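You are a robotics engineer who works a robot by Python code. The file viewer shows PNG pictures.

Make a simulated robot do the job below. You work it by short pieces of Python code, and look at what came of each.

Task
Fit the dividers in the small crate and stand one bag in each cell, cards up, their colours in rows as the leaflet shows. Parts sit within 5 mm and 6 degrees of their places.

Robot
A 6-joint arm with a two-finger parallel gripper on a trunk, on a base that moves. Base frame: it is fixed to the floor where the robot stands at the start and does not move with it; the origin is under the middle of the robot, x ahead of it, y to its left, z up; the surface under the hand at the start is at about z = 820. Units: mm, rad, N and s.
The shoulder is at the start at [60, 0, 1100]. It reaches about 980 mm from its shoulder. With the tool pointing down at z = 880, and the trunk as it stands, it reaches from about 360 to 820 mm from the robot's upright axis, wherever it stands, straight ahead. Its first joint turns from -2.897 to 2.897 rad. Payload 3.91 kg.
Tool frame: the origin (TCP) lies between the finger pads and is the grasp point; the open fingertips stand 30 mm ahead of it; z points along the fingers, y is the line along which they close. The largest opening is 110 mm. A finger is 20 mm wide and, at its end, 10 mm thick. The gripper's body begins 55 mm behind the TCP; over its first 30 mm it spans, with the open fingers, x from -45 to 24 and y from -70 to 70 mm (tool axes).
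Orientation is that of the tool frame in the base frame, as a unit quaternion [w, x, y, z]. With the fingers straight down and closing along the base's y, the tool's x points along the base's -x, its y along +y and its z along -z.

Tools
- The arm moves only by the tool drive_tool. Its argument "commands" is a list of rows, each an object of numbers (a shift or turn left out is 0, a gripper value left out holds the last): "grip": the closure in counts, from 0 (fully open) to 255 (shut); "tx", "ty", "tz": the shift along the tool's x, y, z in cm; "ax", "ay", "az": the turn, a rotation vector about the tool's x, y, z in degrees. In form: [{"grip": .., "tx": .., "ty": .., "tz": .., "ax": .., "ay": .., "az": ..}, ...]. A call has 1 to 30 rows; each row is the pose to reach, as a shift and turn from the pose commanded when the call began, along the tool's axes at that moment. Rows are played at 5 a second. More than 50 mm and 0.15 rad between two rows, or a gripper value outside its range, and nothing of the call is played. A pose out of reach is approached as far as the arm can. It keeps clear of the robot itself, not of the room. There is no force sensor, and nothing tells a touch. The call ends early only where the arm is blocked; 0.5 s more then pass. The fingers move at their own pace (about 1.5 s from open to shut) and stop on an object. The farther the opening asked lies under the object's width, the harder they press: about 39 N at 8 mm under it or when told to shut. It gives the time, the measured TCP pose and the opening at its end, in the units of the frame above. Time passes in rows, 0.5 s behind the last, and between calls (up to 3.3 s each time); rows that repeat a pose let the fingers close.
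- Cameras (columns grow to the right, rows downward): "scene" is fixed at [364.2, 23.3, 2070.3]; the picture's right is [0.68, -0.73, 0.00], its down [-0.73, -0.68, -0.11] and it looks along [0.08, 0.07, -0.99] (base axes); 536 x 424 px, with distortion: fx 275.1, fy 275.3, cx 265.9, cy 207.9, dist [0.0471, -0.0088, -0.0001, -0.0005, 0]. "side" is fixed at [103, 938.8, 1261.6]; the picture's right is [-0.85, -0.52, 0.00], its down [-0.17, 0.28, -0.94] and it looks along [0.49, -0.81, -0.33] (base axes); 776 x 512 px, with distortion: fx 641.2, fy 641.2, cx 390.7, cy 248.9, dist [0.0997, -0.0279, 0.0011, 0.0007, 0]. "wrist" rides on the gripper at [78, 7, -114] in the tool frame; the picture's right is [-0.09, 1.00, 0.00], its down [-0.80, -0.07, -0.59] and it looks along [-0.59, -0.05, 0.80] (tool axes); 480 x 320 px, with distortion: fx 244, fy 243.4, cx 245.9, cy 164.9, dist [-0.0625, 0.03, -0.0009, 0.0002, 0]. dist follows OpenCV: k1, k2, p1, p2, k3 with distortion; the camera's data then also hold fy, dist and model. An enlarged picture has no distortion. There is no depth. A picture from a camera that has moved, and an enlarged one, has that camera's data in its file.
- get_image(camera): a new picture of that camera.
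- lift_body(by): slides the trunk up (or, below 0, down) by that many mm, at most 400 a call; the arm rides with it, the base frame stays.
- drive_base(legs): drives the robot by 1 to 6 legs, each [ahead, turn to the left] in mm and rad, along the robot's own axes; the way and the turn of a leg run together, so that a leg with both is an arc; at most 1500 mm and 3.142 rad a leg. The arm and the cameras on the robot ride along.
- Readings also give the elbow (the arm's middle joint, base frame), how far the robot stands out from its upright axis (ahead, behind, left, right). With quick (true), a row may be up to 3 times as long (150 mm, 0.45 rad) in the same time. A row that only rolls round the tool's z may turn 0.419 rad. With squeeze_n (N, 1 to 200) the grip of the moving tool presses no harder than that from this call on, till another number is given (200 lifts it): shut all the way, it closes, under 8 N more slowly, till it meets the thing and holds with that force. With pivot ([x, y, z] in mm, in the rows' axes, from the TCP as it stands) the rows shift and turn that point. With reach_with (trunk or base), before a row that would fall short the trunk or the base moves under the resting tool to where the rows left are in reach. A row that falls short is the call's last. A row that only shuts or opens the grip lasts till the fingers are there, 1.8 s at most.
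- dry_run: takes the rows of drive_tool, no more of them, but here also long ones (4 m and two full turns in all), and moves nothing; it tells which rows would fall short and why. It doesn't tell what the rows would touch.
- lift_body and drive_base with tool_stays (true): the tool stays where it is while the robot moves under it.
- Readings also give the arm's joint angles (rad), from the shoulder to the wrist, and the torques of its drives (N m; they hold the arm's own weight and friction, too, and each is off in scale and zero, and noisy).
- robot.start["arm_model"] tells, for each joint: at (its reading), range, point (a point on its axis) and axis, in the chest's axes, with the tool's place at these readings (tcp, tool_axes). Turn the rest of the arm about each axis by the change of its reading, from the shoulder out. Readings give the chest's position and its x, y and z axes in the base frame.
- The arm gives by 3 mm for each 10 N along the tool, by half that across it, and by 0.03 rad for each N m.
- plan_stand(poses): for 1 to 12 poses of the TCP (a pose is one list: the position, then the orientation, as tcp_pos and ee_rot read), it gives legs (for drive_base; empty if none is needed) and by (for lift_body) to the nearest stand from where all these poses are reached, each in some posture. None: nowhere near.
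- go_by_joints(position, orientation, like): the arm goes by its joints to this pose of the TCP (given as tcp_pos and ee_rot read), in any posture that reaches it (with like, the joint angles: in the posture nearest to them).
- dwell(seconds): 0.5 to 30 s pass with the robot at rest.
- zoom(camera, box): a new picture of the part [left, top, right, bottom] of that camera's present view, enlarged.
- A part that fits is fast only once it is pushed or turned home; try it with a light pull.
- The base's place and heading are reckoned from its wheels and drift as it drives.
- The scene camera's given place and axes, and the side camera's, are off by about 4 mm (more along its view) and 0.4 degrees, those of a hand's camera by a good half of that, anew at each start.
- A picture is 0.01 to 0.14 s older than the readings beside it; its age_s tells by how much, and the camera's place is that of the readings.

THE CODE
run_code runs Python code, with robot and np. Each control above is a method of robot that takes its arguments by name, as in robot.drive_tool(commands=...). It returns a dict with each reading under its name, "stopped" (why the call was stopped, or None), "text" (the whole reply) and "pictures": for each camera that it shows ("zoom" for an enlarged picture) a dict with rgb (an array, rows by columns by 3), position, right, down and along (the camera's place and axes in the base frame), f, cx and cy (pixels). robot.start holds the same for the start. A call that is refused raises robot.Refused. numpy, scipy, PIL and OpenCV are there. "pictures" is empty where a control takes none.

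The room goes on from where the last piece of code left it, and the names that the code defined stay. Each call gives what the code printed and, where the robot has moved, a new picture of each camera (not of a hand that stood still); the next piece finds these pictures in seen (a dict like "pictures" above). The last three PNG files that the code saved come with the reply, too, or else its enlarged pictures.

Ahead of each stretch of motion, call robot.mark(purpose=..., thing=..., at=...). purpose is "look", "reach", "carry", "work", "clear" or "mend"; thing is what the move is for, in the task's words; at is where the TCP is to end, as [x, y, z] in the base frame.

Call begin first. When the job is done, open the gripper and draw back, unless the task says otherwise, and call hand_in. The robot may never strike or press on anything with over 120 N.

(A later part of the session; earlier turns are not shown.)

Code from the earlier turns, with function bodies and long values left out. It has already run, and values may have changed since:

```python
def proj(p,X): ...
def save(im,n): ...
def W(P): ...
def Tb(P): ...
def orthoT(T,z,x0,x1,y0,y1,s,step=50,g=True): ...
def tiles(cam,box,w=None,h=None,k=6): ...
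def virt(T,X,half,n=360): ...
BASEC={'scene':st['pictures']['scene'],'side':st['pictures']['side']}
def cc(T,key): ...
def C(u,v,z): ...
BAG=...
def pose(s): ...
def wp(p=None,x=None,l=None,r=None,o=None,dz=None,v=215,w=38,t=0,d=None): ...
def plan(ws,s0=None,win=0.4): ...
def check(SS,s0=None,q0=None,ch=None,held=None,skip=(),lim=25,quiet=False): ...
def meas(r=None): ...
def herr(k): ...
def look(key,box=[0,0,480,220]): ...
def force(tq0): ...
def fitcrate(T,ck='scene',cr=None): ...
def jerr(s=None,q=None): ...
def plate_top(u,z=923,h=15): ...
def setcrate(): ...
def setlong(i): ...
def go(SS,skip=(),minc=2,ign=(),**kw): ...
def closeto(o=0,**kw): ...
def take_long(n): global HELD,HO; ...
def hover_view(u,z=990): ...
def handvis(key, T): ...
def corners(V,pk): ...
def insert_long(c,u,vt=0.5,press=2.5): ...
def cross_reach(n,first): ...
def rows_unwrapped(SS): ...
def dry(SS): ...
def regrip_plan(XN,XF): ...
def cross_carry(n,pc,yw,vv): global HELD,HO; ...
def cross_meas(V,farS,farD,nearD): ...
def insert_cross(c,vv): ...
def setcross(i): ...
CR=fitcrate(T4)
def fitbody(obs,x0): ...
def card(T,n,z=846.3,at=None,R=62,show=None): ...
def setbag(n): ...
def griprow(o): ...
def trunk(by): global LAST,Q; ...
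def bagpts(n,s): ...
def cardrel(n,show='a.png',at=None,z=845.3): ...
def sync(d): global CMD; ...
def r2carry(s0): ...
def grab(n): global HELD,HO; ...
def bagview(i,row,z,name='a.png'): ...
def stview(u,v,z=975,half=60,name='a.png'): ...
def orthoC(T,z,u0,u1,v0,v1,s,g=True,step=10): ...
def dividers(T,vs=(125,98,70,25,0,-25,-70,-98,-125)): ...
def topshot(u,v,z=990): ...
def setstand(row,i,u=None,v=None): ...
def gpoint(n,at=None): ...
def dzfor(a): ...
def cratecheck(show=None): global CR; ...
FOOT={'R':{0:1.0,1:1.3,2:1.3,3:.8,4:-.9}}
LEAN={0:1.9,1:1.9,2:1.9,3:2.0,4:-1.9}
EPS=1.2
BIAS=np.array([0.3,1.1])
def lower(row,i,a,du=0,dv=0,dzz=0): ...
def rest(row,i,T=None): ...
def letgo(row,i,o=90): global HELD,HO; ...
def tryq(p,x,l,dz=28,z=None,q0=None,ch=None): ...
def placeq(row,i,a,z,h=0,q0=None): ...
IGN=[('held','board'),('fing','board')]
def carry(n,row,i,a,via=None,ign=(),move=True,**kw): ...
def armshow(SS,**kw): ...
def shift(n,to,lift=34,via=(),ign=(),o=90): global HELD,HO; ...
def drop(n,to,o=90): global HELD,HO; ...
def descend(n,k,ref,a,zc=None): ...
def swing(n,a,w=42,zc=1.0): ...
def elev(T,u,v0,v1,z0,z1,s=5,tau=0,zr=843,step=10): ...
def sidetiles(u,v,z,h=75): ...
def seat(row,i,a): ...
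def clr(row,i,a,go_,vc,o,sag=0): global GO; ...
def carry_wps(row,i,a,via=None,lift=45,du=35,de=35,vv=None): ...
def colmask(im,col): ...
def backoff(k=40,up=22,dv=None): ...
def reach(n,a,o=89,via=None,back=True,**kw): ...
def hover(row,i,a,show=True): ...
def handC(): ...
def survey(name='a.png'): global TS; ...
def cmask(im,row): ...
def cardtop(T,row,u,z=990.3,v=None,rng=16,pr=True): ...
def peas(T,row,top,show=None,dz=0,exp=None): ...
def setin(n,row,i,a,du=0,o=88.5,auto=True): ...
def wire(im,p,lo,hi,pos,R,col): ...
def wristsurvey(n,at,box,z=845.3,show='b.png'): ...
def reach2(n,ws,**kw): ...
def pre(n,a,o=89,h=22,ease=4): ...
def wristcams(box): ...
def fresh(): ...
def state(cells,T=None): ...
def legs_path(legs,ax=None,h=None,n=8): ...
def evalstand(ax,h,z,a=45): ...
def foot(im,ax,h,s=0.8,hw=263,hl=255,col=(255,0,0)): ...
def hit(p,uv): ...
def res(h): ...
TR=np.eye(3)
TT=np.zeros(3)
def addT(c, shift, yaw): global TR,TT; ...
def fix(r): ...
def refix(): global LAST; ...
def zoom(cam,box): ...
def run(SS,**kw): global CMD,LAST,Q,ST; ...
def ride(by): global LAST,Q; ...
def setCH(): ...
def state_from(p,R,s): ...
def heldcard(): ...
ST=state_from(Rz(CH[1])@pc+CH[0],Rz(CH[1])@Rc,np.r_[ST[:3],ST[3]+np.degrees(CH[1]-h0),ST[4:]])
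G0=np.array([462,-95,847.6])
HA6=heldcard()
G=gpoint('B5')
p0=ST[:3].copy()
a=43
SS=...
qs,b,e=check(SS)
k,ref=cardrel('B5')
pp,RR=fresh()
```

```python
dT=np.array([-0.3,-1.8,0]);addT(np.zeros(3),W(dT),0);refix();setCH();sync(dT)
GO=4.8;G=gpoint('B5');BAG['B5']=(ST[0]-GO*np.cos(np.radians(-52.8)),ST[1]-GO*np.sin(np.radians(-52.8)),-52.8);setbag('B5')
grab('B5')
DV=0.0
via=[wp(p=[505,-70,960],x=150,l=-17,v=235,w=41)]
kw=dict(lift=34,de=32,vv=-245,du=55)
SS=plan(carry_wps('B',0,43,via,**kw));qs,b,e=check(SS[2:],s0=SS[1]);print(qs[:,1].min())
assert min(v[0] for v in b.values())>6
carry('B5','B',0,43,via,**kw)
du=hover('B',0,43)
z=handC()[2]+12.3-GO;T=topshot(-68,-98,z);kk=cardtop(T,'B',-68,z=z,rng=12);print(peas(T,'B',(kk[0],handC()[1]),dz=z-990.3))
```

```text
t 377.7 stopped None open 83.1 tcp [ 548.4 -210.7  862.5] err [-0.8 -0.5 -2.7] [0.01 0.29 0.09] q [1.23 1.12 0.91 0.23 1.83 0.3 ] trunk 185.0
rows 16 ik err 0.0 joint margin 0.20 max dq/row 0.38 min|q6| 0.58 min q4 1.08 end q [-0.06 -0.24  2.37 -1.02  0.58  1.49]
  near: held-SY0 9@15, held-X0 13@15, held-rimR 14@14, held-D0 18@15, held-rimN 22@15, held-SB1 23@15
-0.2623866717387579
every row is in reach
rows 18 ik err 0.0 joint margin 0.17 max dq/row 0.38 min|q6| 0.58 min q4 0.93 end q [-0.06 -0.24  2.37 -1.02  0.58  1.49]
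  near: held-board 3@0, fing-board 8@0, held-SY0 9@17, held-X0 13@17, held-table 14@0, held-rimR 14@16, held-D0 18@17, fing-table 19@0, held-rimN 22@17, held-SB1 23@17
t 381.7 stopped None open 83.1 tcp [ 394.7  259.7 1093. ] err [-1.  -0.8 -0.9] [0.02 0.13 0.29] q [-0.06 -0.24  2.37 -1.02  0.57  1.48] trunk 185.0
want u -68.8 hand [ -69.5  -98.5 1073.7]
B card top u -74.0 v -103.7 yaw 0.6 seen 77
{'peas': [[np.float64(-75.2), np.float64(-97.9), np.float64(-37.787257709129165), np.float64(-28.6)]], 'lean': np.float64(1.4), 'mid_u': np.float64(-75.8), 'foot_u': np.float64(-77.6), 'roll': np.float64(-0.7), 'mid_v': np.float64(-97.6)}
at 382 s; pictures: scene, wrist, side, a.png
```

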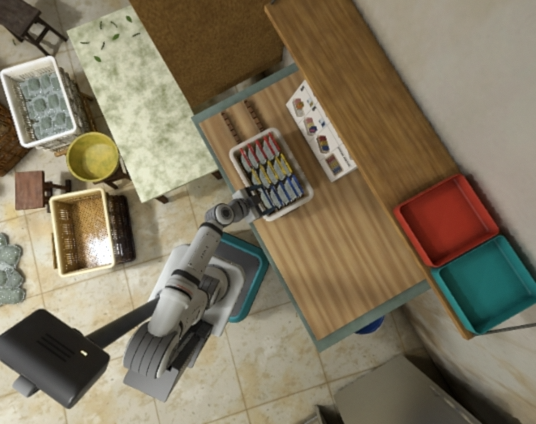

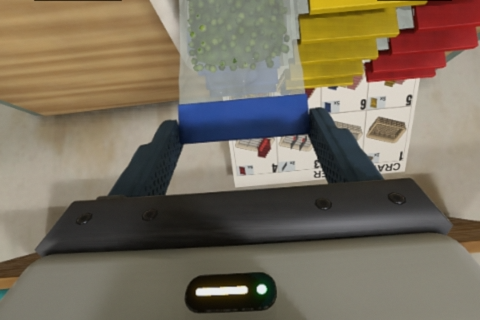

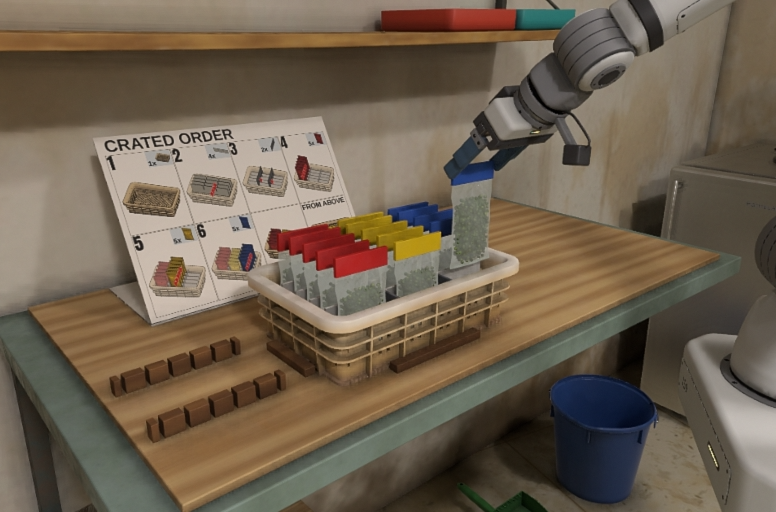

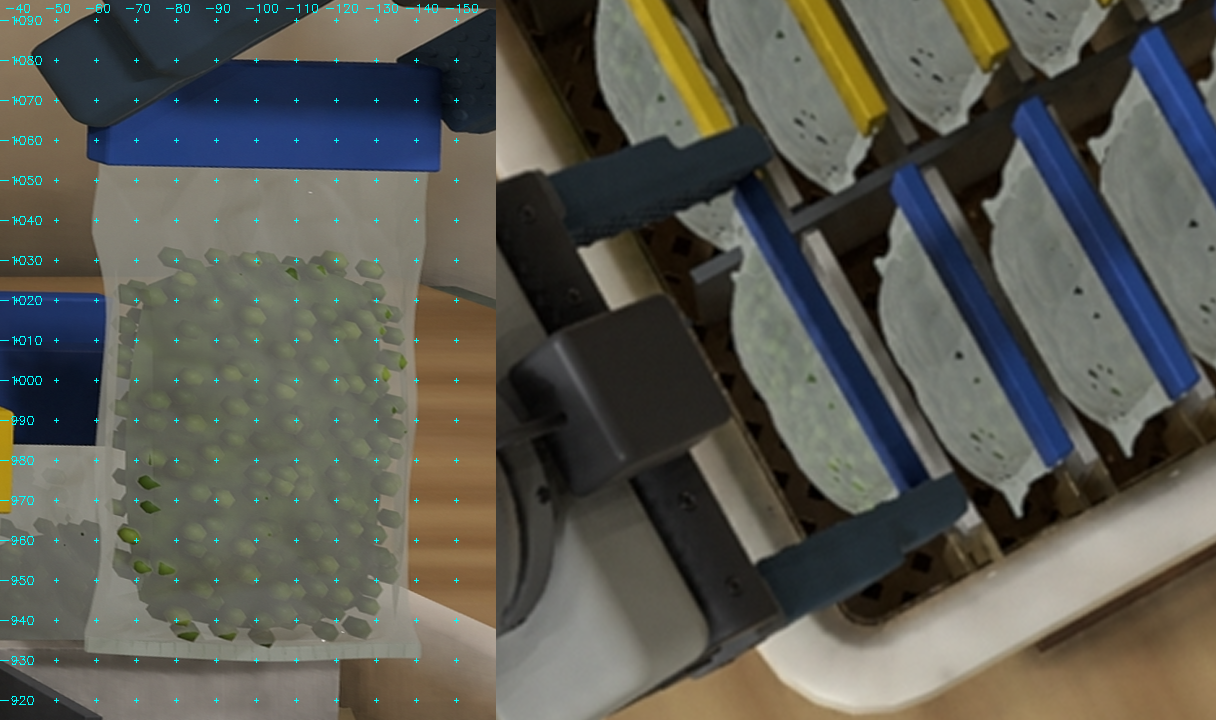

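```python
dT=np.array([-3.6,0,0]);addT(W(ST[:3]),W(dT),np.radians(0.4));refix();setCH();ST[3]+=0.4;sync(dT)
LEAN[0]=2.2;FOOT['B'][0]=0.7
ug,zg,l,ut=seat('B',0,43);ug+=BIAS[0]+1.2;vg=-98-1.4+BIAS[1]-0.6;lr=np.radians(l);x=180+np.degrees(CR[3])+EPS/np.tan(lr)
SS=plan([wp(p=C(ug-2.4,vg+.3,zg+62),x=x,l=l,v=80),wp(p=C(ug-2.4,vg+.3,zg+28),v=95),wp(p=C(ug,vg,zg+7),v=50),wp(p=C(ug,vg,zg-0.2),v=25)])
qs,b,e=check(SS);assert not [k_ for k_,v in b.items() if v[0]<1 and k_[0]!='held'];assert dry(SS)
run(SS)
T=topshot(-66,-98);k=cardtop(T,'B',ut,rng=12);print('want',ut,handC(),peas(T,'B',(k[0],handC()[1])))
state((('Y',0),('B',1)));qa,qb=stview(-66,-90,name=None)
save(np.hstack([np.asarray(elev(sidetiles(-66,-98,960,h=50),k[0],-160,-45,915,1035,6,tau=2,zr=990)),qb['rgb']]),'a.png')
```

```text
rows 10 ik err 0.0 joint margin 0.07 max dq/row 0.11 min|q6| 0.47 min q4 2.37 end q [-0.04 -0.06  2.5  -1.55  0.47  2.08]
  near: held-D0 -2@7, held-X0 3@1, fing-SY0 4@7, held-board 10@9, held-SY0 10@2, held-rimN 10@2, held-wallR 11@9, held-rimR 12@9, held-SB1 18@9, held-table 21@9, fing-SB1 22@9, held-SY1 23@9, fing-SY1 24@9
every row is in reach
t 383.9 stopped None open 83.1 tcp [ 397.9  260.9 1002.6] err [-1.9  1.6  0.8] [-0.09 -0.7  -0.03] q [-0.05 -0.06  2.5  -1.57  0.48  2.1 ] trunk 185.0
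B card top u -66.8 v -104.4 yaw 0.6 seen 78
want -65.6377981595908 [-66.1 -97.4 983.5] {'peas': [[np.float64(-68.5), np.float64(-98.5), np.float64(-37.787257709129165), np.float64(-30.1)]], 'lean': np.float64(1.9), 'mid_u': np.float64(-69.2), 'foot_u': np.float64(-71.6), 'roll': np.float64(1.3), 'mid_v': np.float64(-99.0)}
Y 0 top +5.8 -1.0 yaw 0.1 seen 84 | lean 1.7 mid +3.6 +0.5 foot +1.4 pea [np.float64(-27.5)]
B 1 top +5.7 -2.4 yaw 0.4 seen 84 | lean 1.7 mid +3.5 -0.9 foot +1.3 pea [np.float64(-33.4)]
at 384 s; pictures: scene, wrist, side, a.png
```

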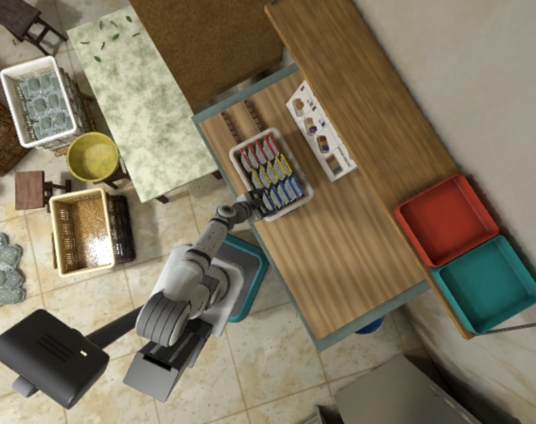

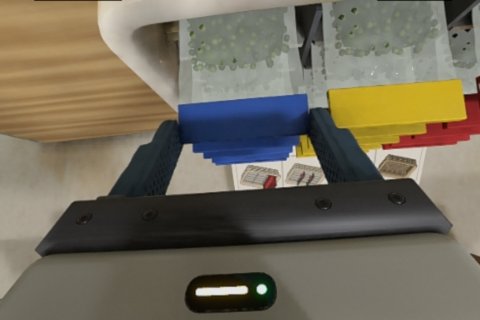

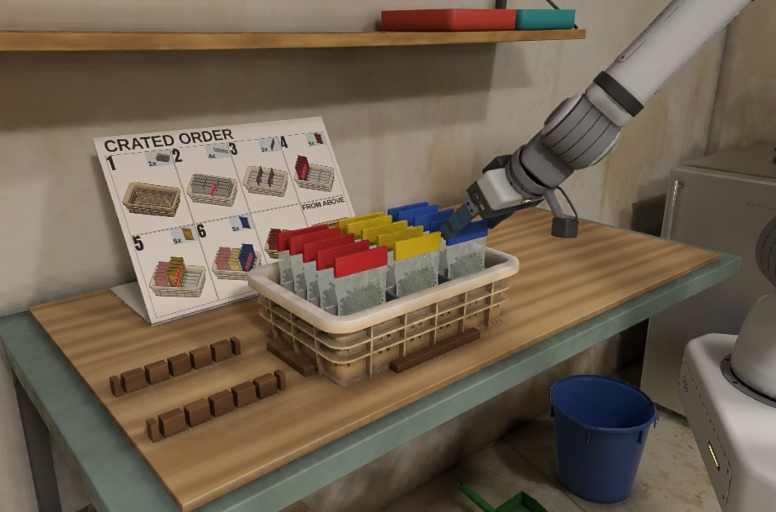

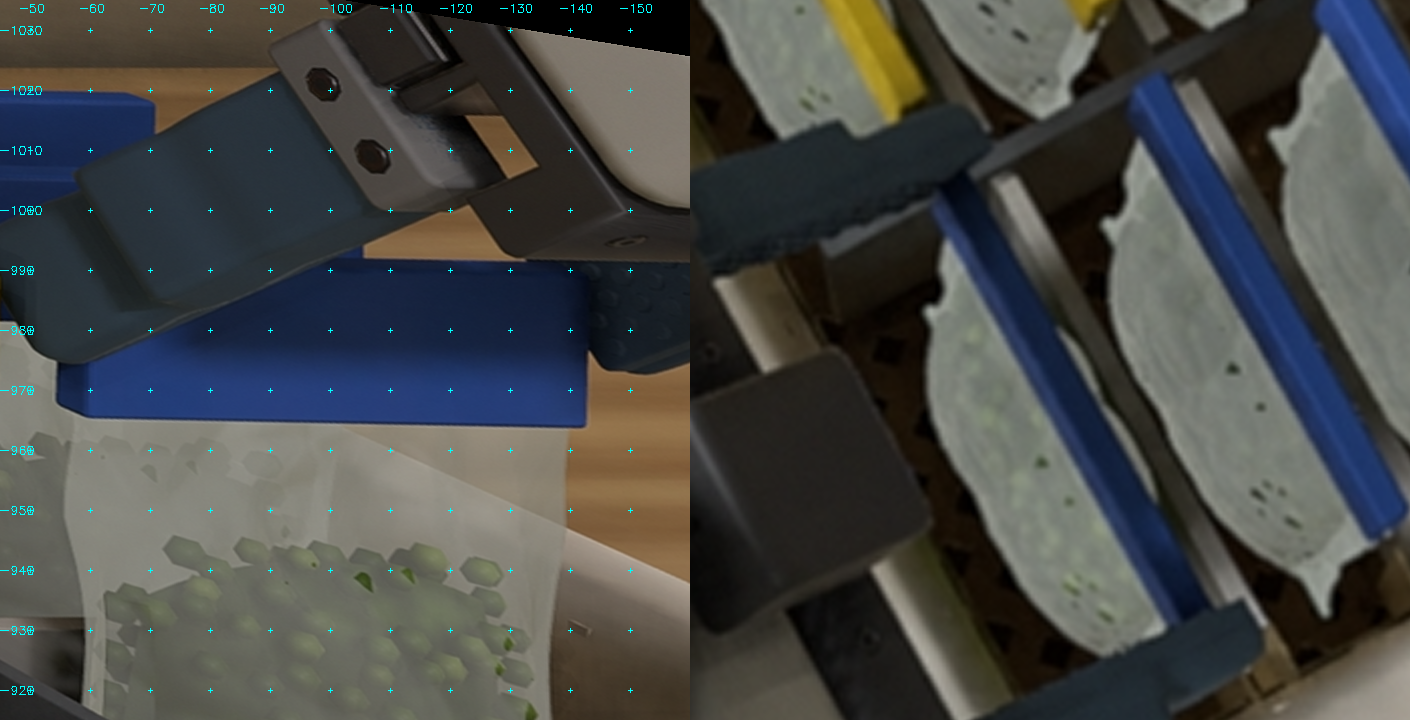

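```python
robot.mark(purpose='clear',thing='blue bag',at=W(pose(ST)[0]).tolist())
kk=letgo('B',0,88.8);del BAG['B5'];print(handC());state((('Y',0),('B',1)));stview(-66,-90)
```

```text
t 384.6 stopped None open 89.0 tcp [398.3 258.6 999.4] err [-1.6 -0.8 -2.4] [-0.12 -0.08  0.12] q [-0.04 -0.05  2.5  -1.57  0.47  2.09] trunk 185.0
B 0 top +6.8 -1.4 yaw 0.7 seen 84 | lean 2.6 mid +3.5 +0.1 foot +0.2 pea [np.float64(-29.7)]
[-66.  -99.7 980.1]
Y 0 top +5.8 -1.0 yaw 0.1 seen 83 | lean 1.7 mid +3.6 +0.5 foot +1.4 pea [np.float64(-27.0)]
B 1 top +5.8 -2.4 yaw 0.4 seen 84 | lean 1.7 mid +3.6 -0.9 foot +1.4 pea [np.float64(-33.0)]
at 385 s; pictures: scene, wrist, side, a.png
```

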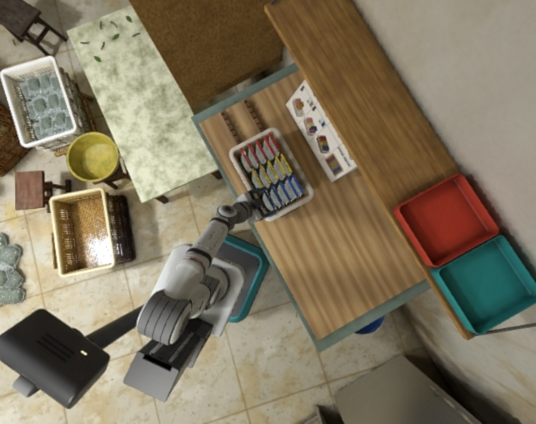

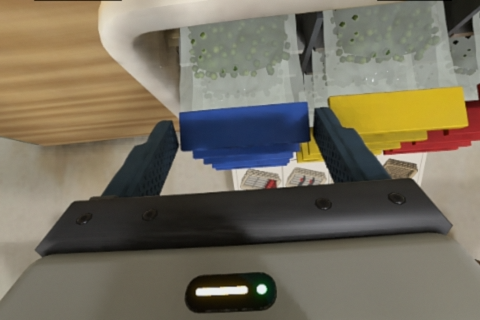

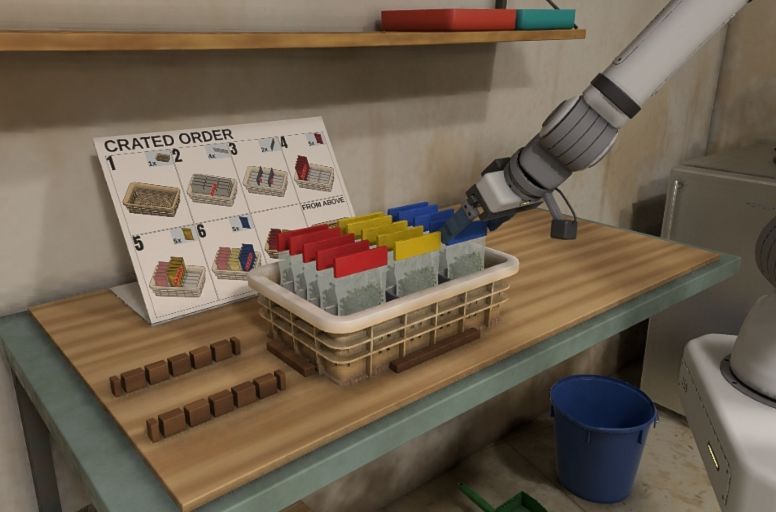

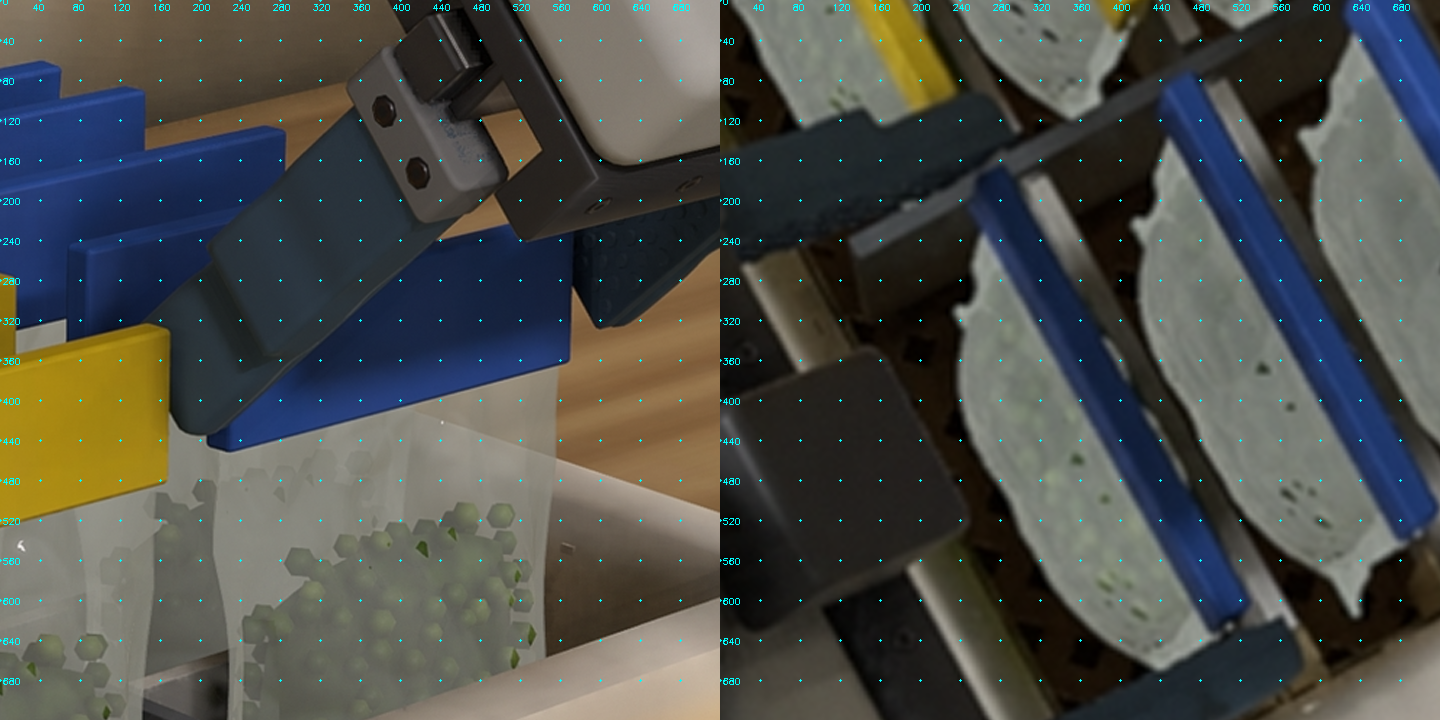

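```python
BV=-0.1
SS=plan([backoff(),wp(p=[450,10,1060],l=24,r=0,o=110,v=220,w=34)]);assert dry(SS)
qs,b,e=check(SS[2:],s0=SS[1]);assert min([v[0] for v in b.values()]+[99])>8;print(SS[:3,6],np.abs(np.diff(qs,axis=0)).max())
robot.mark(purpose='clear',thing='blue bag',at=W(pose(SS[-1])[0]).tolist())
go(SS,minc=-1.5)
for r_ in 'RYB':
    for i in range(5): rest(r_,i)
Tc_=cratecheck();save(orthoC(Tc_,990.3,-135,125,-195,195,3.6,step=20),'a.png')
X=W(C(0,0,930));ps=proj(cc([BASEC['side']],'side')[0],X)[0]
save(virt(cc(tiles('side',[ps[0]-150,ps[1]-110,ps[0]+150,ps[1]+130]),'side'),X,215,1100)['rgb'][200:950],'b.png')
X=W([790,414,965]);ps=proj(cc([BASEC['side']],'side')[0],X)[0]
save(orthoT(cc(tiles('scene',[285,85,365,190]),'scene'),880,690,860,190,640,3,g=False),'c.png')
```

```text
every row is in reach
rows 8 ik err 0.0 joint margin 0.08 max dq/row 0.47 min|q6| 0.42 min q4 2.17 end q [ 0.86 -0.14  2.17  0.14  0.71 -0.31]
  near: 
[88.8  88.81 89.81] 0.4726658109562716
rows 10 ik err 0.0 joint margin 0.07 max dq/row 0.47 min|q6| 0.42 min q4 2.17 end q [ 0.86 -0.14  2.17  0.14  0.71 -0.31]
  near: fing-SY0 1@0, fing-SB0 2@0, fing-SB1 24@0
t 387.1 stopped None open 109.9 tcp [ 437.3    8.7 1082.6] err [-1.3 -1.2 -3.1] [ 0.18  0.09 -0.03] q [ 0.86 -0.13  2.17  0.14  0.71 -0.31] trunk 185.0
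R 0 top +6.0 -1.9 yaw 0.0 seen 84 | lean 1.9 mid +3.7 -0.4 foot +1.3 pea [np.float64(-24.8)]
R 1 top +6.2 +0.3 yaw 0.2 seen 84 | lean 2.1 mid +3.5 +1.8 foot +0.7 pea [np.float64(-35.2)]
R 2 top +6.3 -2.0 yaw 0.7 seen 84 | lean 2.0 mid +3.8 -0.5 foot +1.2 pea [np.float64(-36.3)]
R 3 top +7.4 -4.0 yaw -0.5 seen 84 | lean 3.3 mid +3.1 -2.5 foot -1.1 pea [np.float64(-35.1)]
R 4 top -5.3 +0.5 yaw 0.7 seen 84 | lean -1.6 mid -3.3 +2.0 foot -1.3 pea [np.float64(-35.1)]
Y 0 top +5.8 -1.0 yaw 0.2 seen 84 | lean 1.7 mid +3.6 +0.5 foot +1.4 pea [np.float64(-26.0)]
Y 1 top +6.7 -1.2 yaw 0.2 seen 84 | lean 2.4 mid +3.6 +0.3 foot +0.5 pea [np.float64(-30.9)]
Y 2 top +6.7 -1.8 yaw -0.2 seen 84 | lean 2.4 mid +3.6 -0.3 foot +0.5 pea [np.float64(-36.1)]
Y 3 top +6.1 -1.9 yaw -0.5 seen 84 | lean 2.1 mid +3.3 -0.4 foot +0.6 pea [np.float64(-38.3)]
Y 4 top -6.1 -3.7 yaw -0.4 seen 84 | lean -2.0 mid -3.5 -2.2 foot -0.9 pea [np.float64(-36.1)]
B 0 top +6.7 -1.2 yaw 0.6 seen 84 | lean 2.4 mid +3.6 +0.3 foot +0.5 pea [np.float64(-25.5)]
B 1 top +5.7 -2.5 yaw 0.5 seen 84 | lean 1.7 mid +3.5 -1.0 foot +1.3 pea [np.float64(-31.3)]
B 2 top +6.2 -2.7 yaw 0.5 seen 83 | lean 1.9 mid +3.8 -1.2 foot +1.4 pea [np.float64(-37.0)]
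B 3 top +5.9 -1.7 yaw 0.1 seen 84 | lean 1.9 mid +3.5 -0.2 foot +1.1 pea [np.float64(-37.4)]
B 4 top -7.2 -1.9 yaw 0.2 seen 84 | lean -3.3 mid -3.0 -0.4 foot +1.3 pea [np.float64(-37.1)]
farR du 0.75 dv -0.25 (0.55); nearR du 0.25 dv 5.00 (0.21); nearL du -0.25 dv -5.00 (0.52); farL du 0.25 dv -0.25 (0.91)
at 387 s; pictures: scene, wrist, side, a.png, b.png, c.png
```

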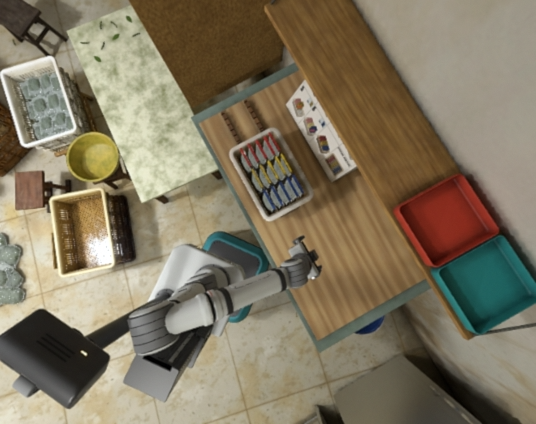

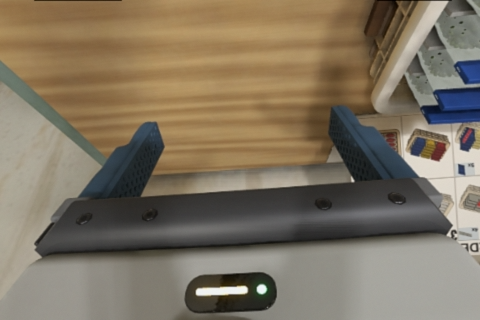

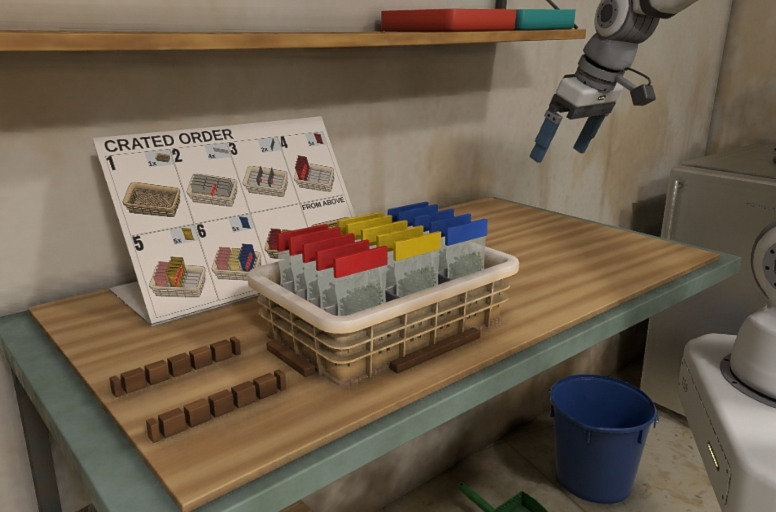

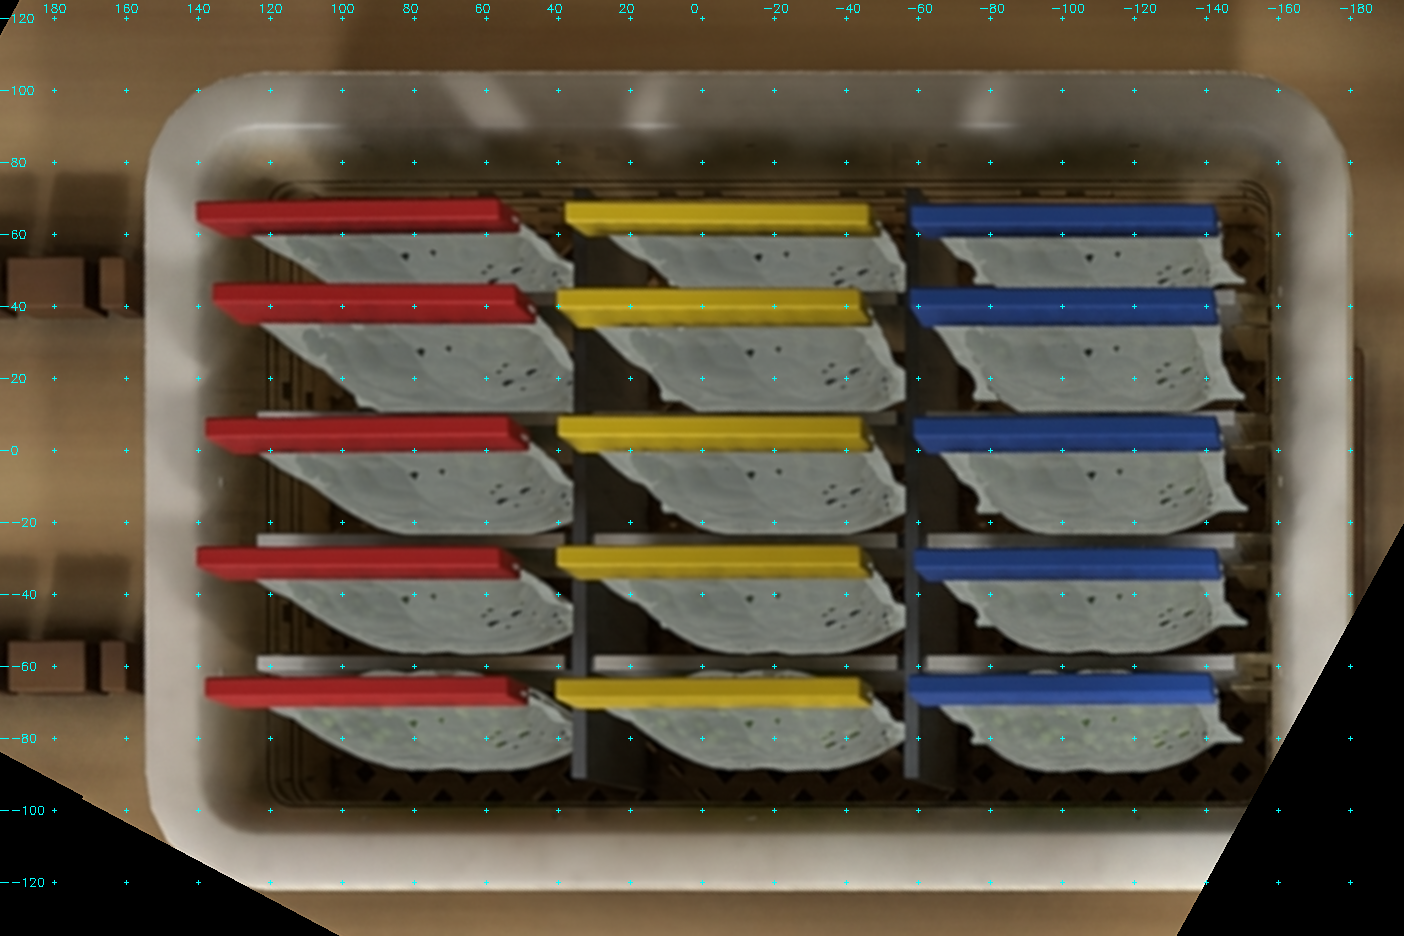

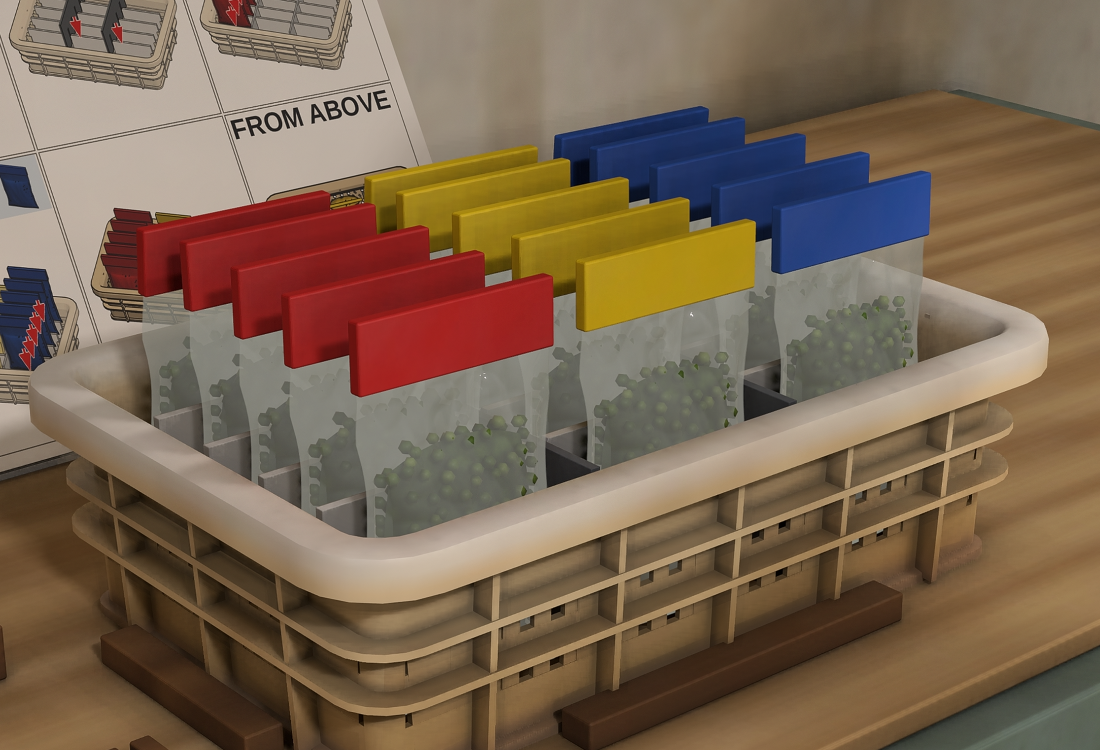

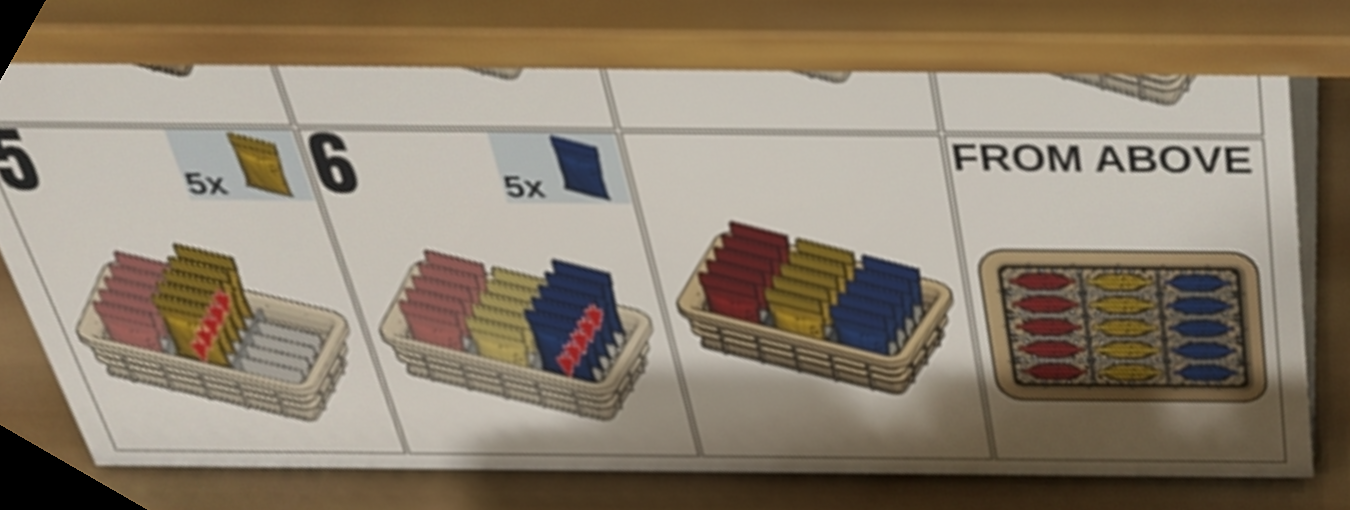

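```python
from PIL import Image
a=robot.get_image(camera="scene"); b=robot.get_image(camera="side")
Image.fromarray(a["pictures"]["scene"]["rgb"].astype(np.uint8)).resize((1072,848),Image.LANCZOS).save("final_scene.png")
Image.fromarray(b["pictures"]["side"]["rgb"].astype(np.uint8)).resize((1164,768),Image.LANCZOS).save("final_side.png")
print(b["text"][:800])
```

```text
taken
at 387 s; pictures: final_scene.png, final_side.png
```

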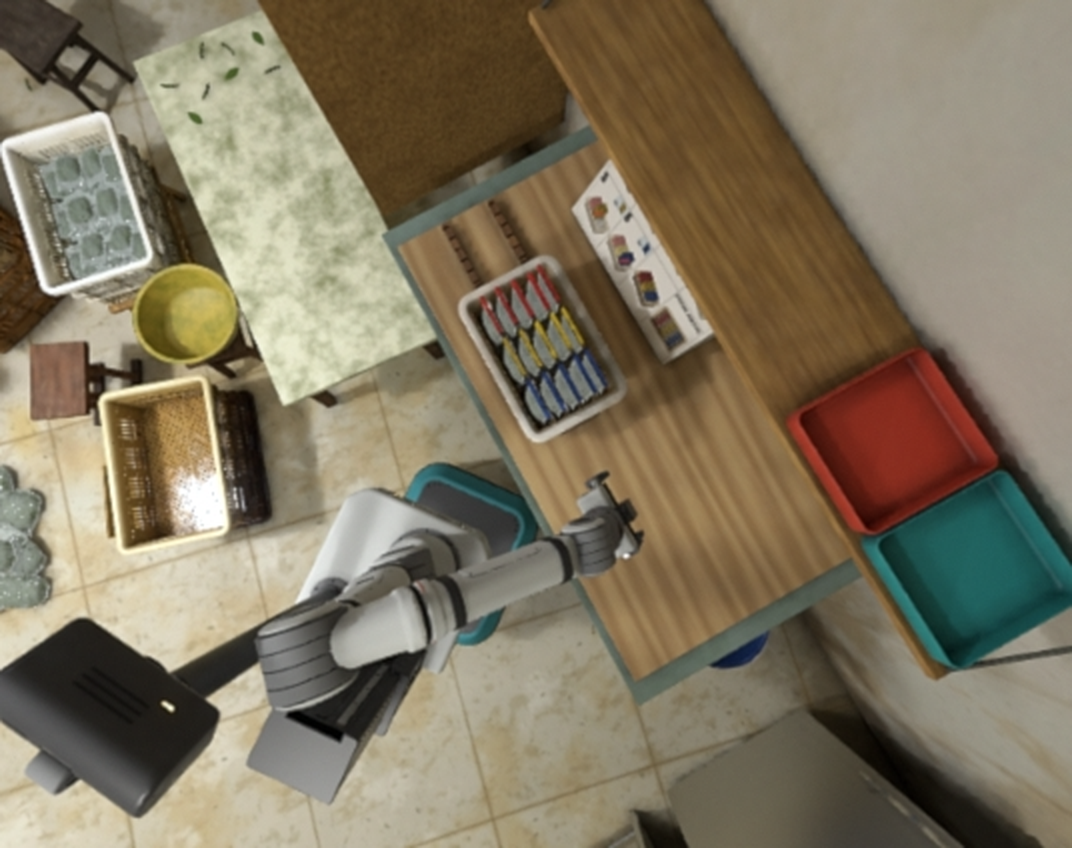

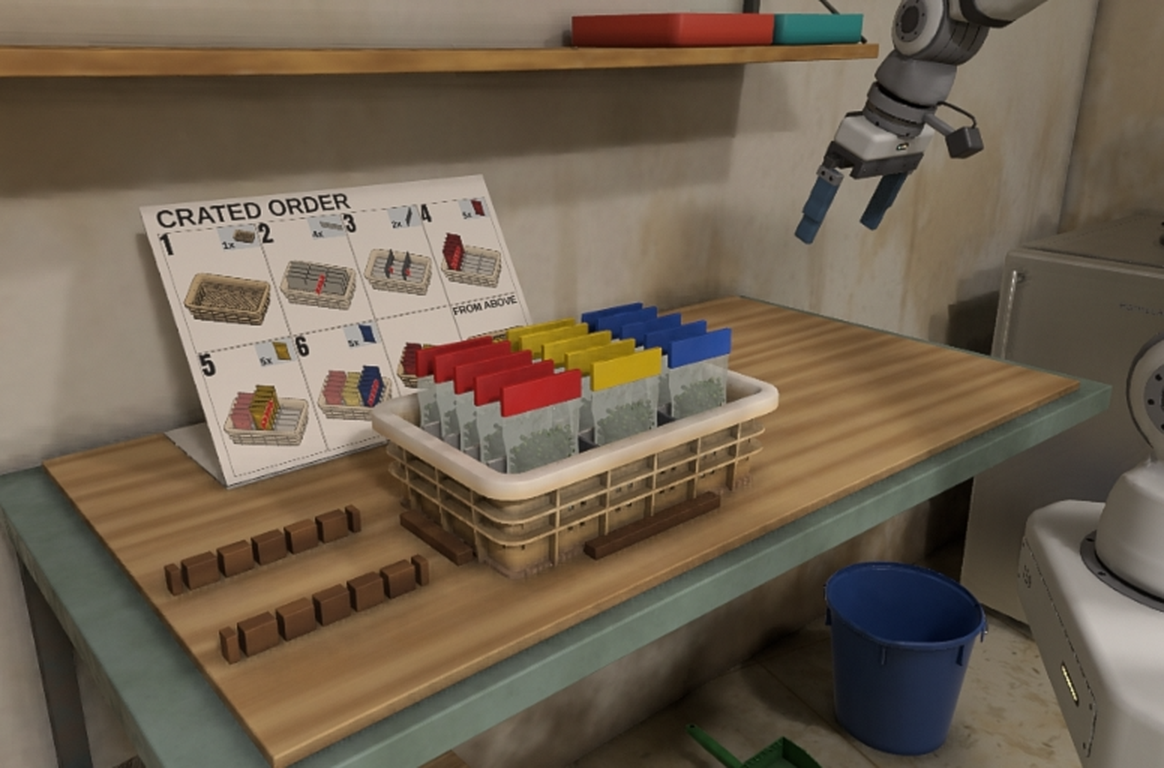

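Request:
hand_in()

```text
Handed in.
```

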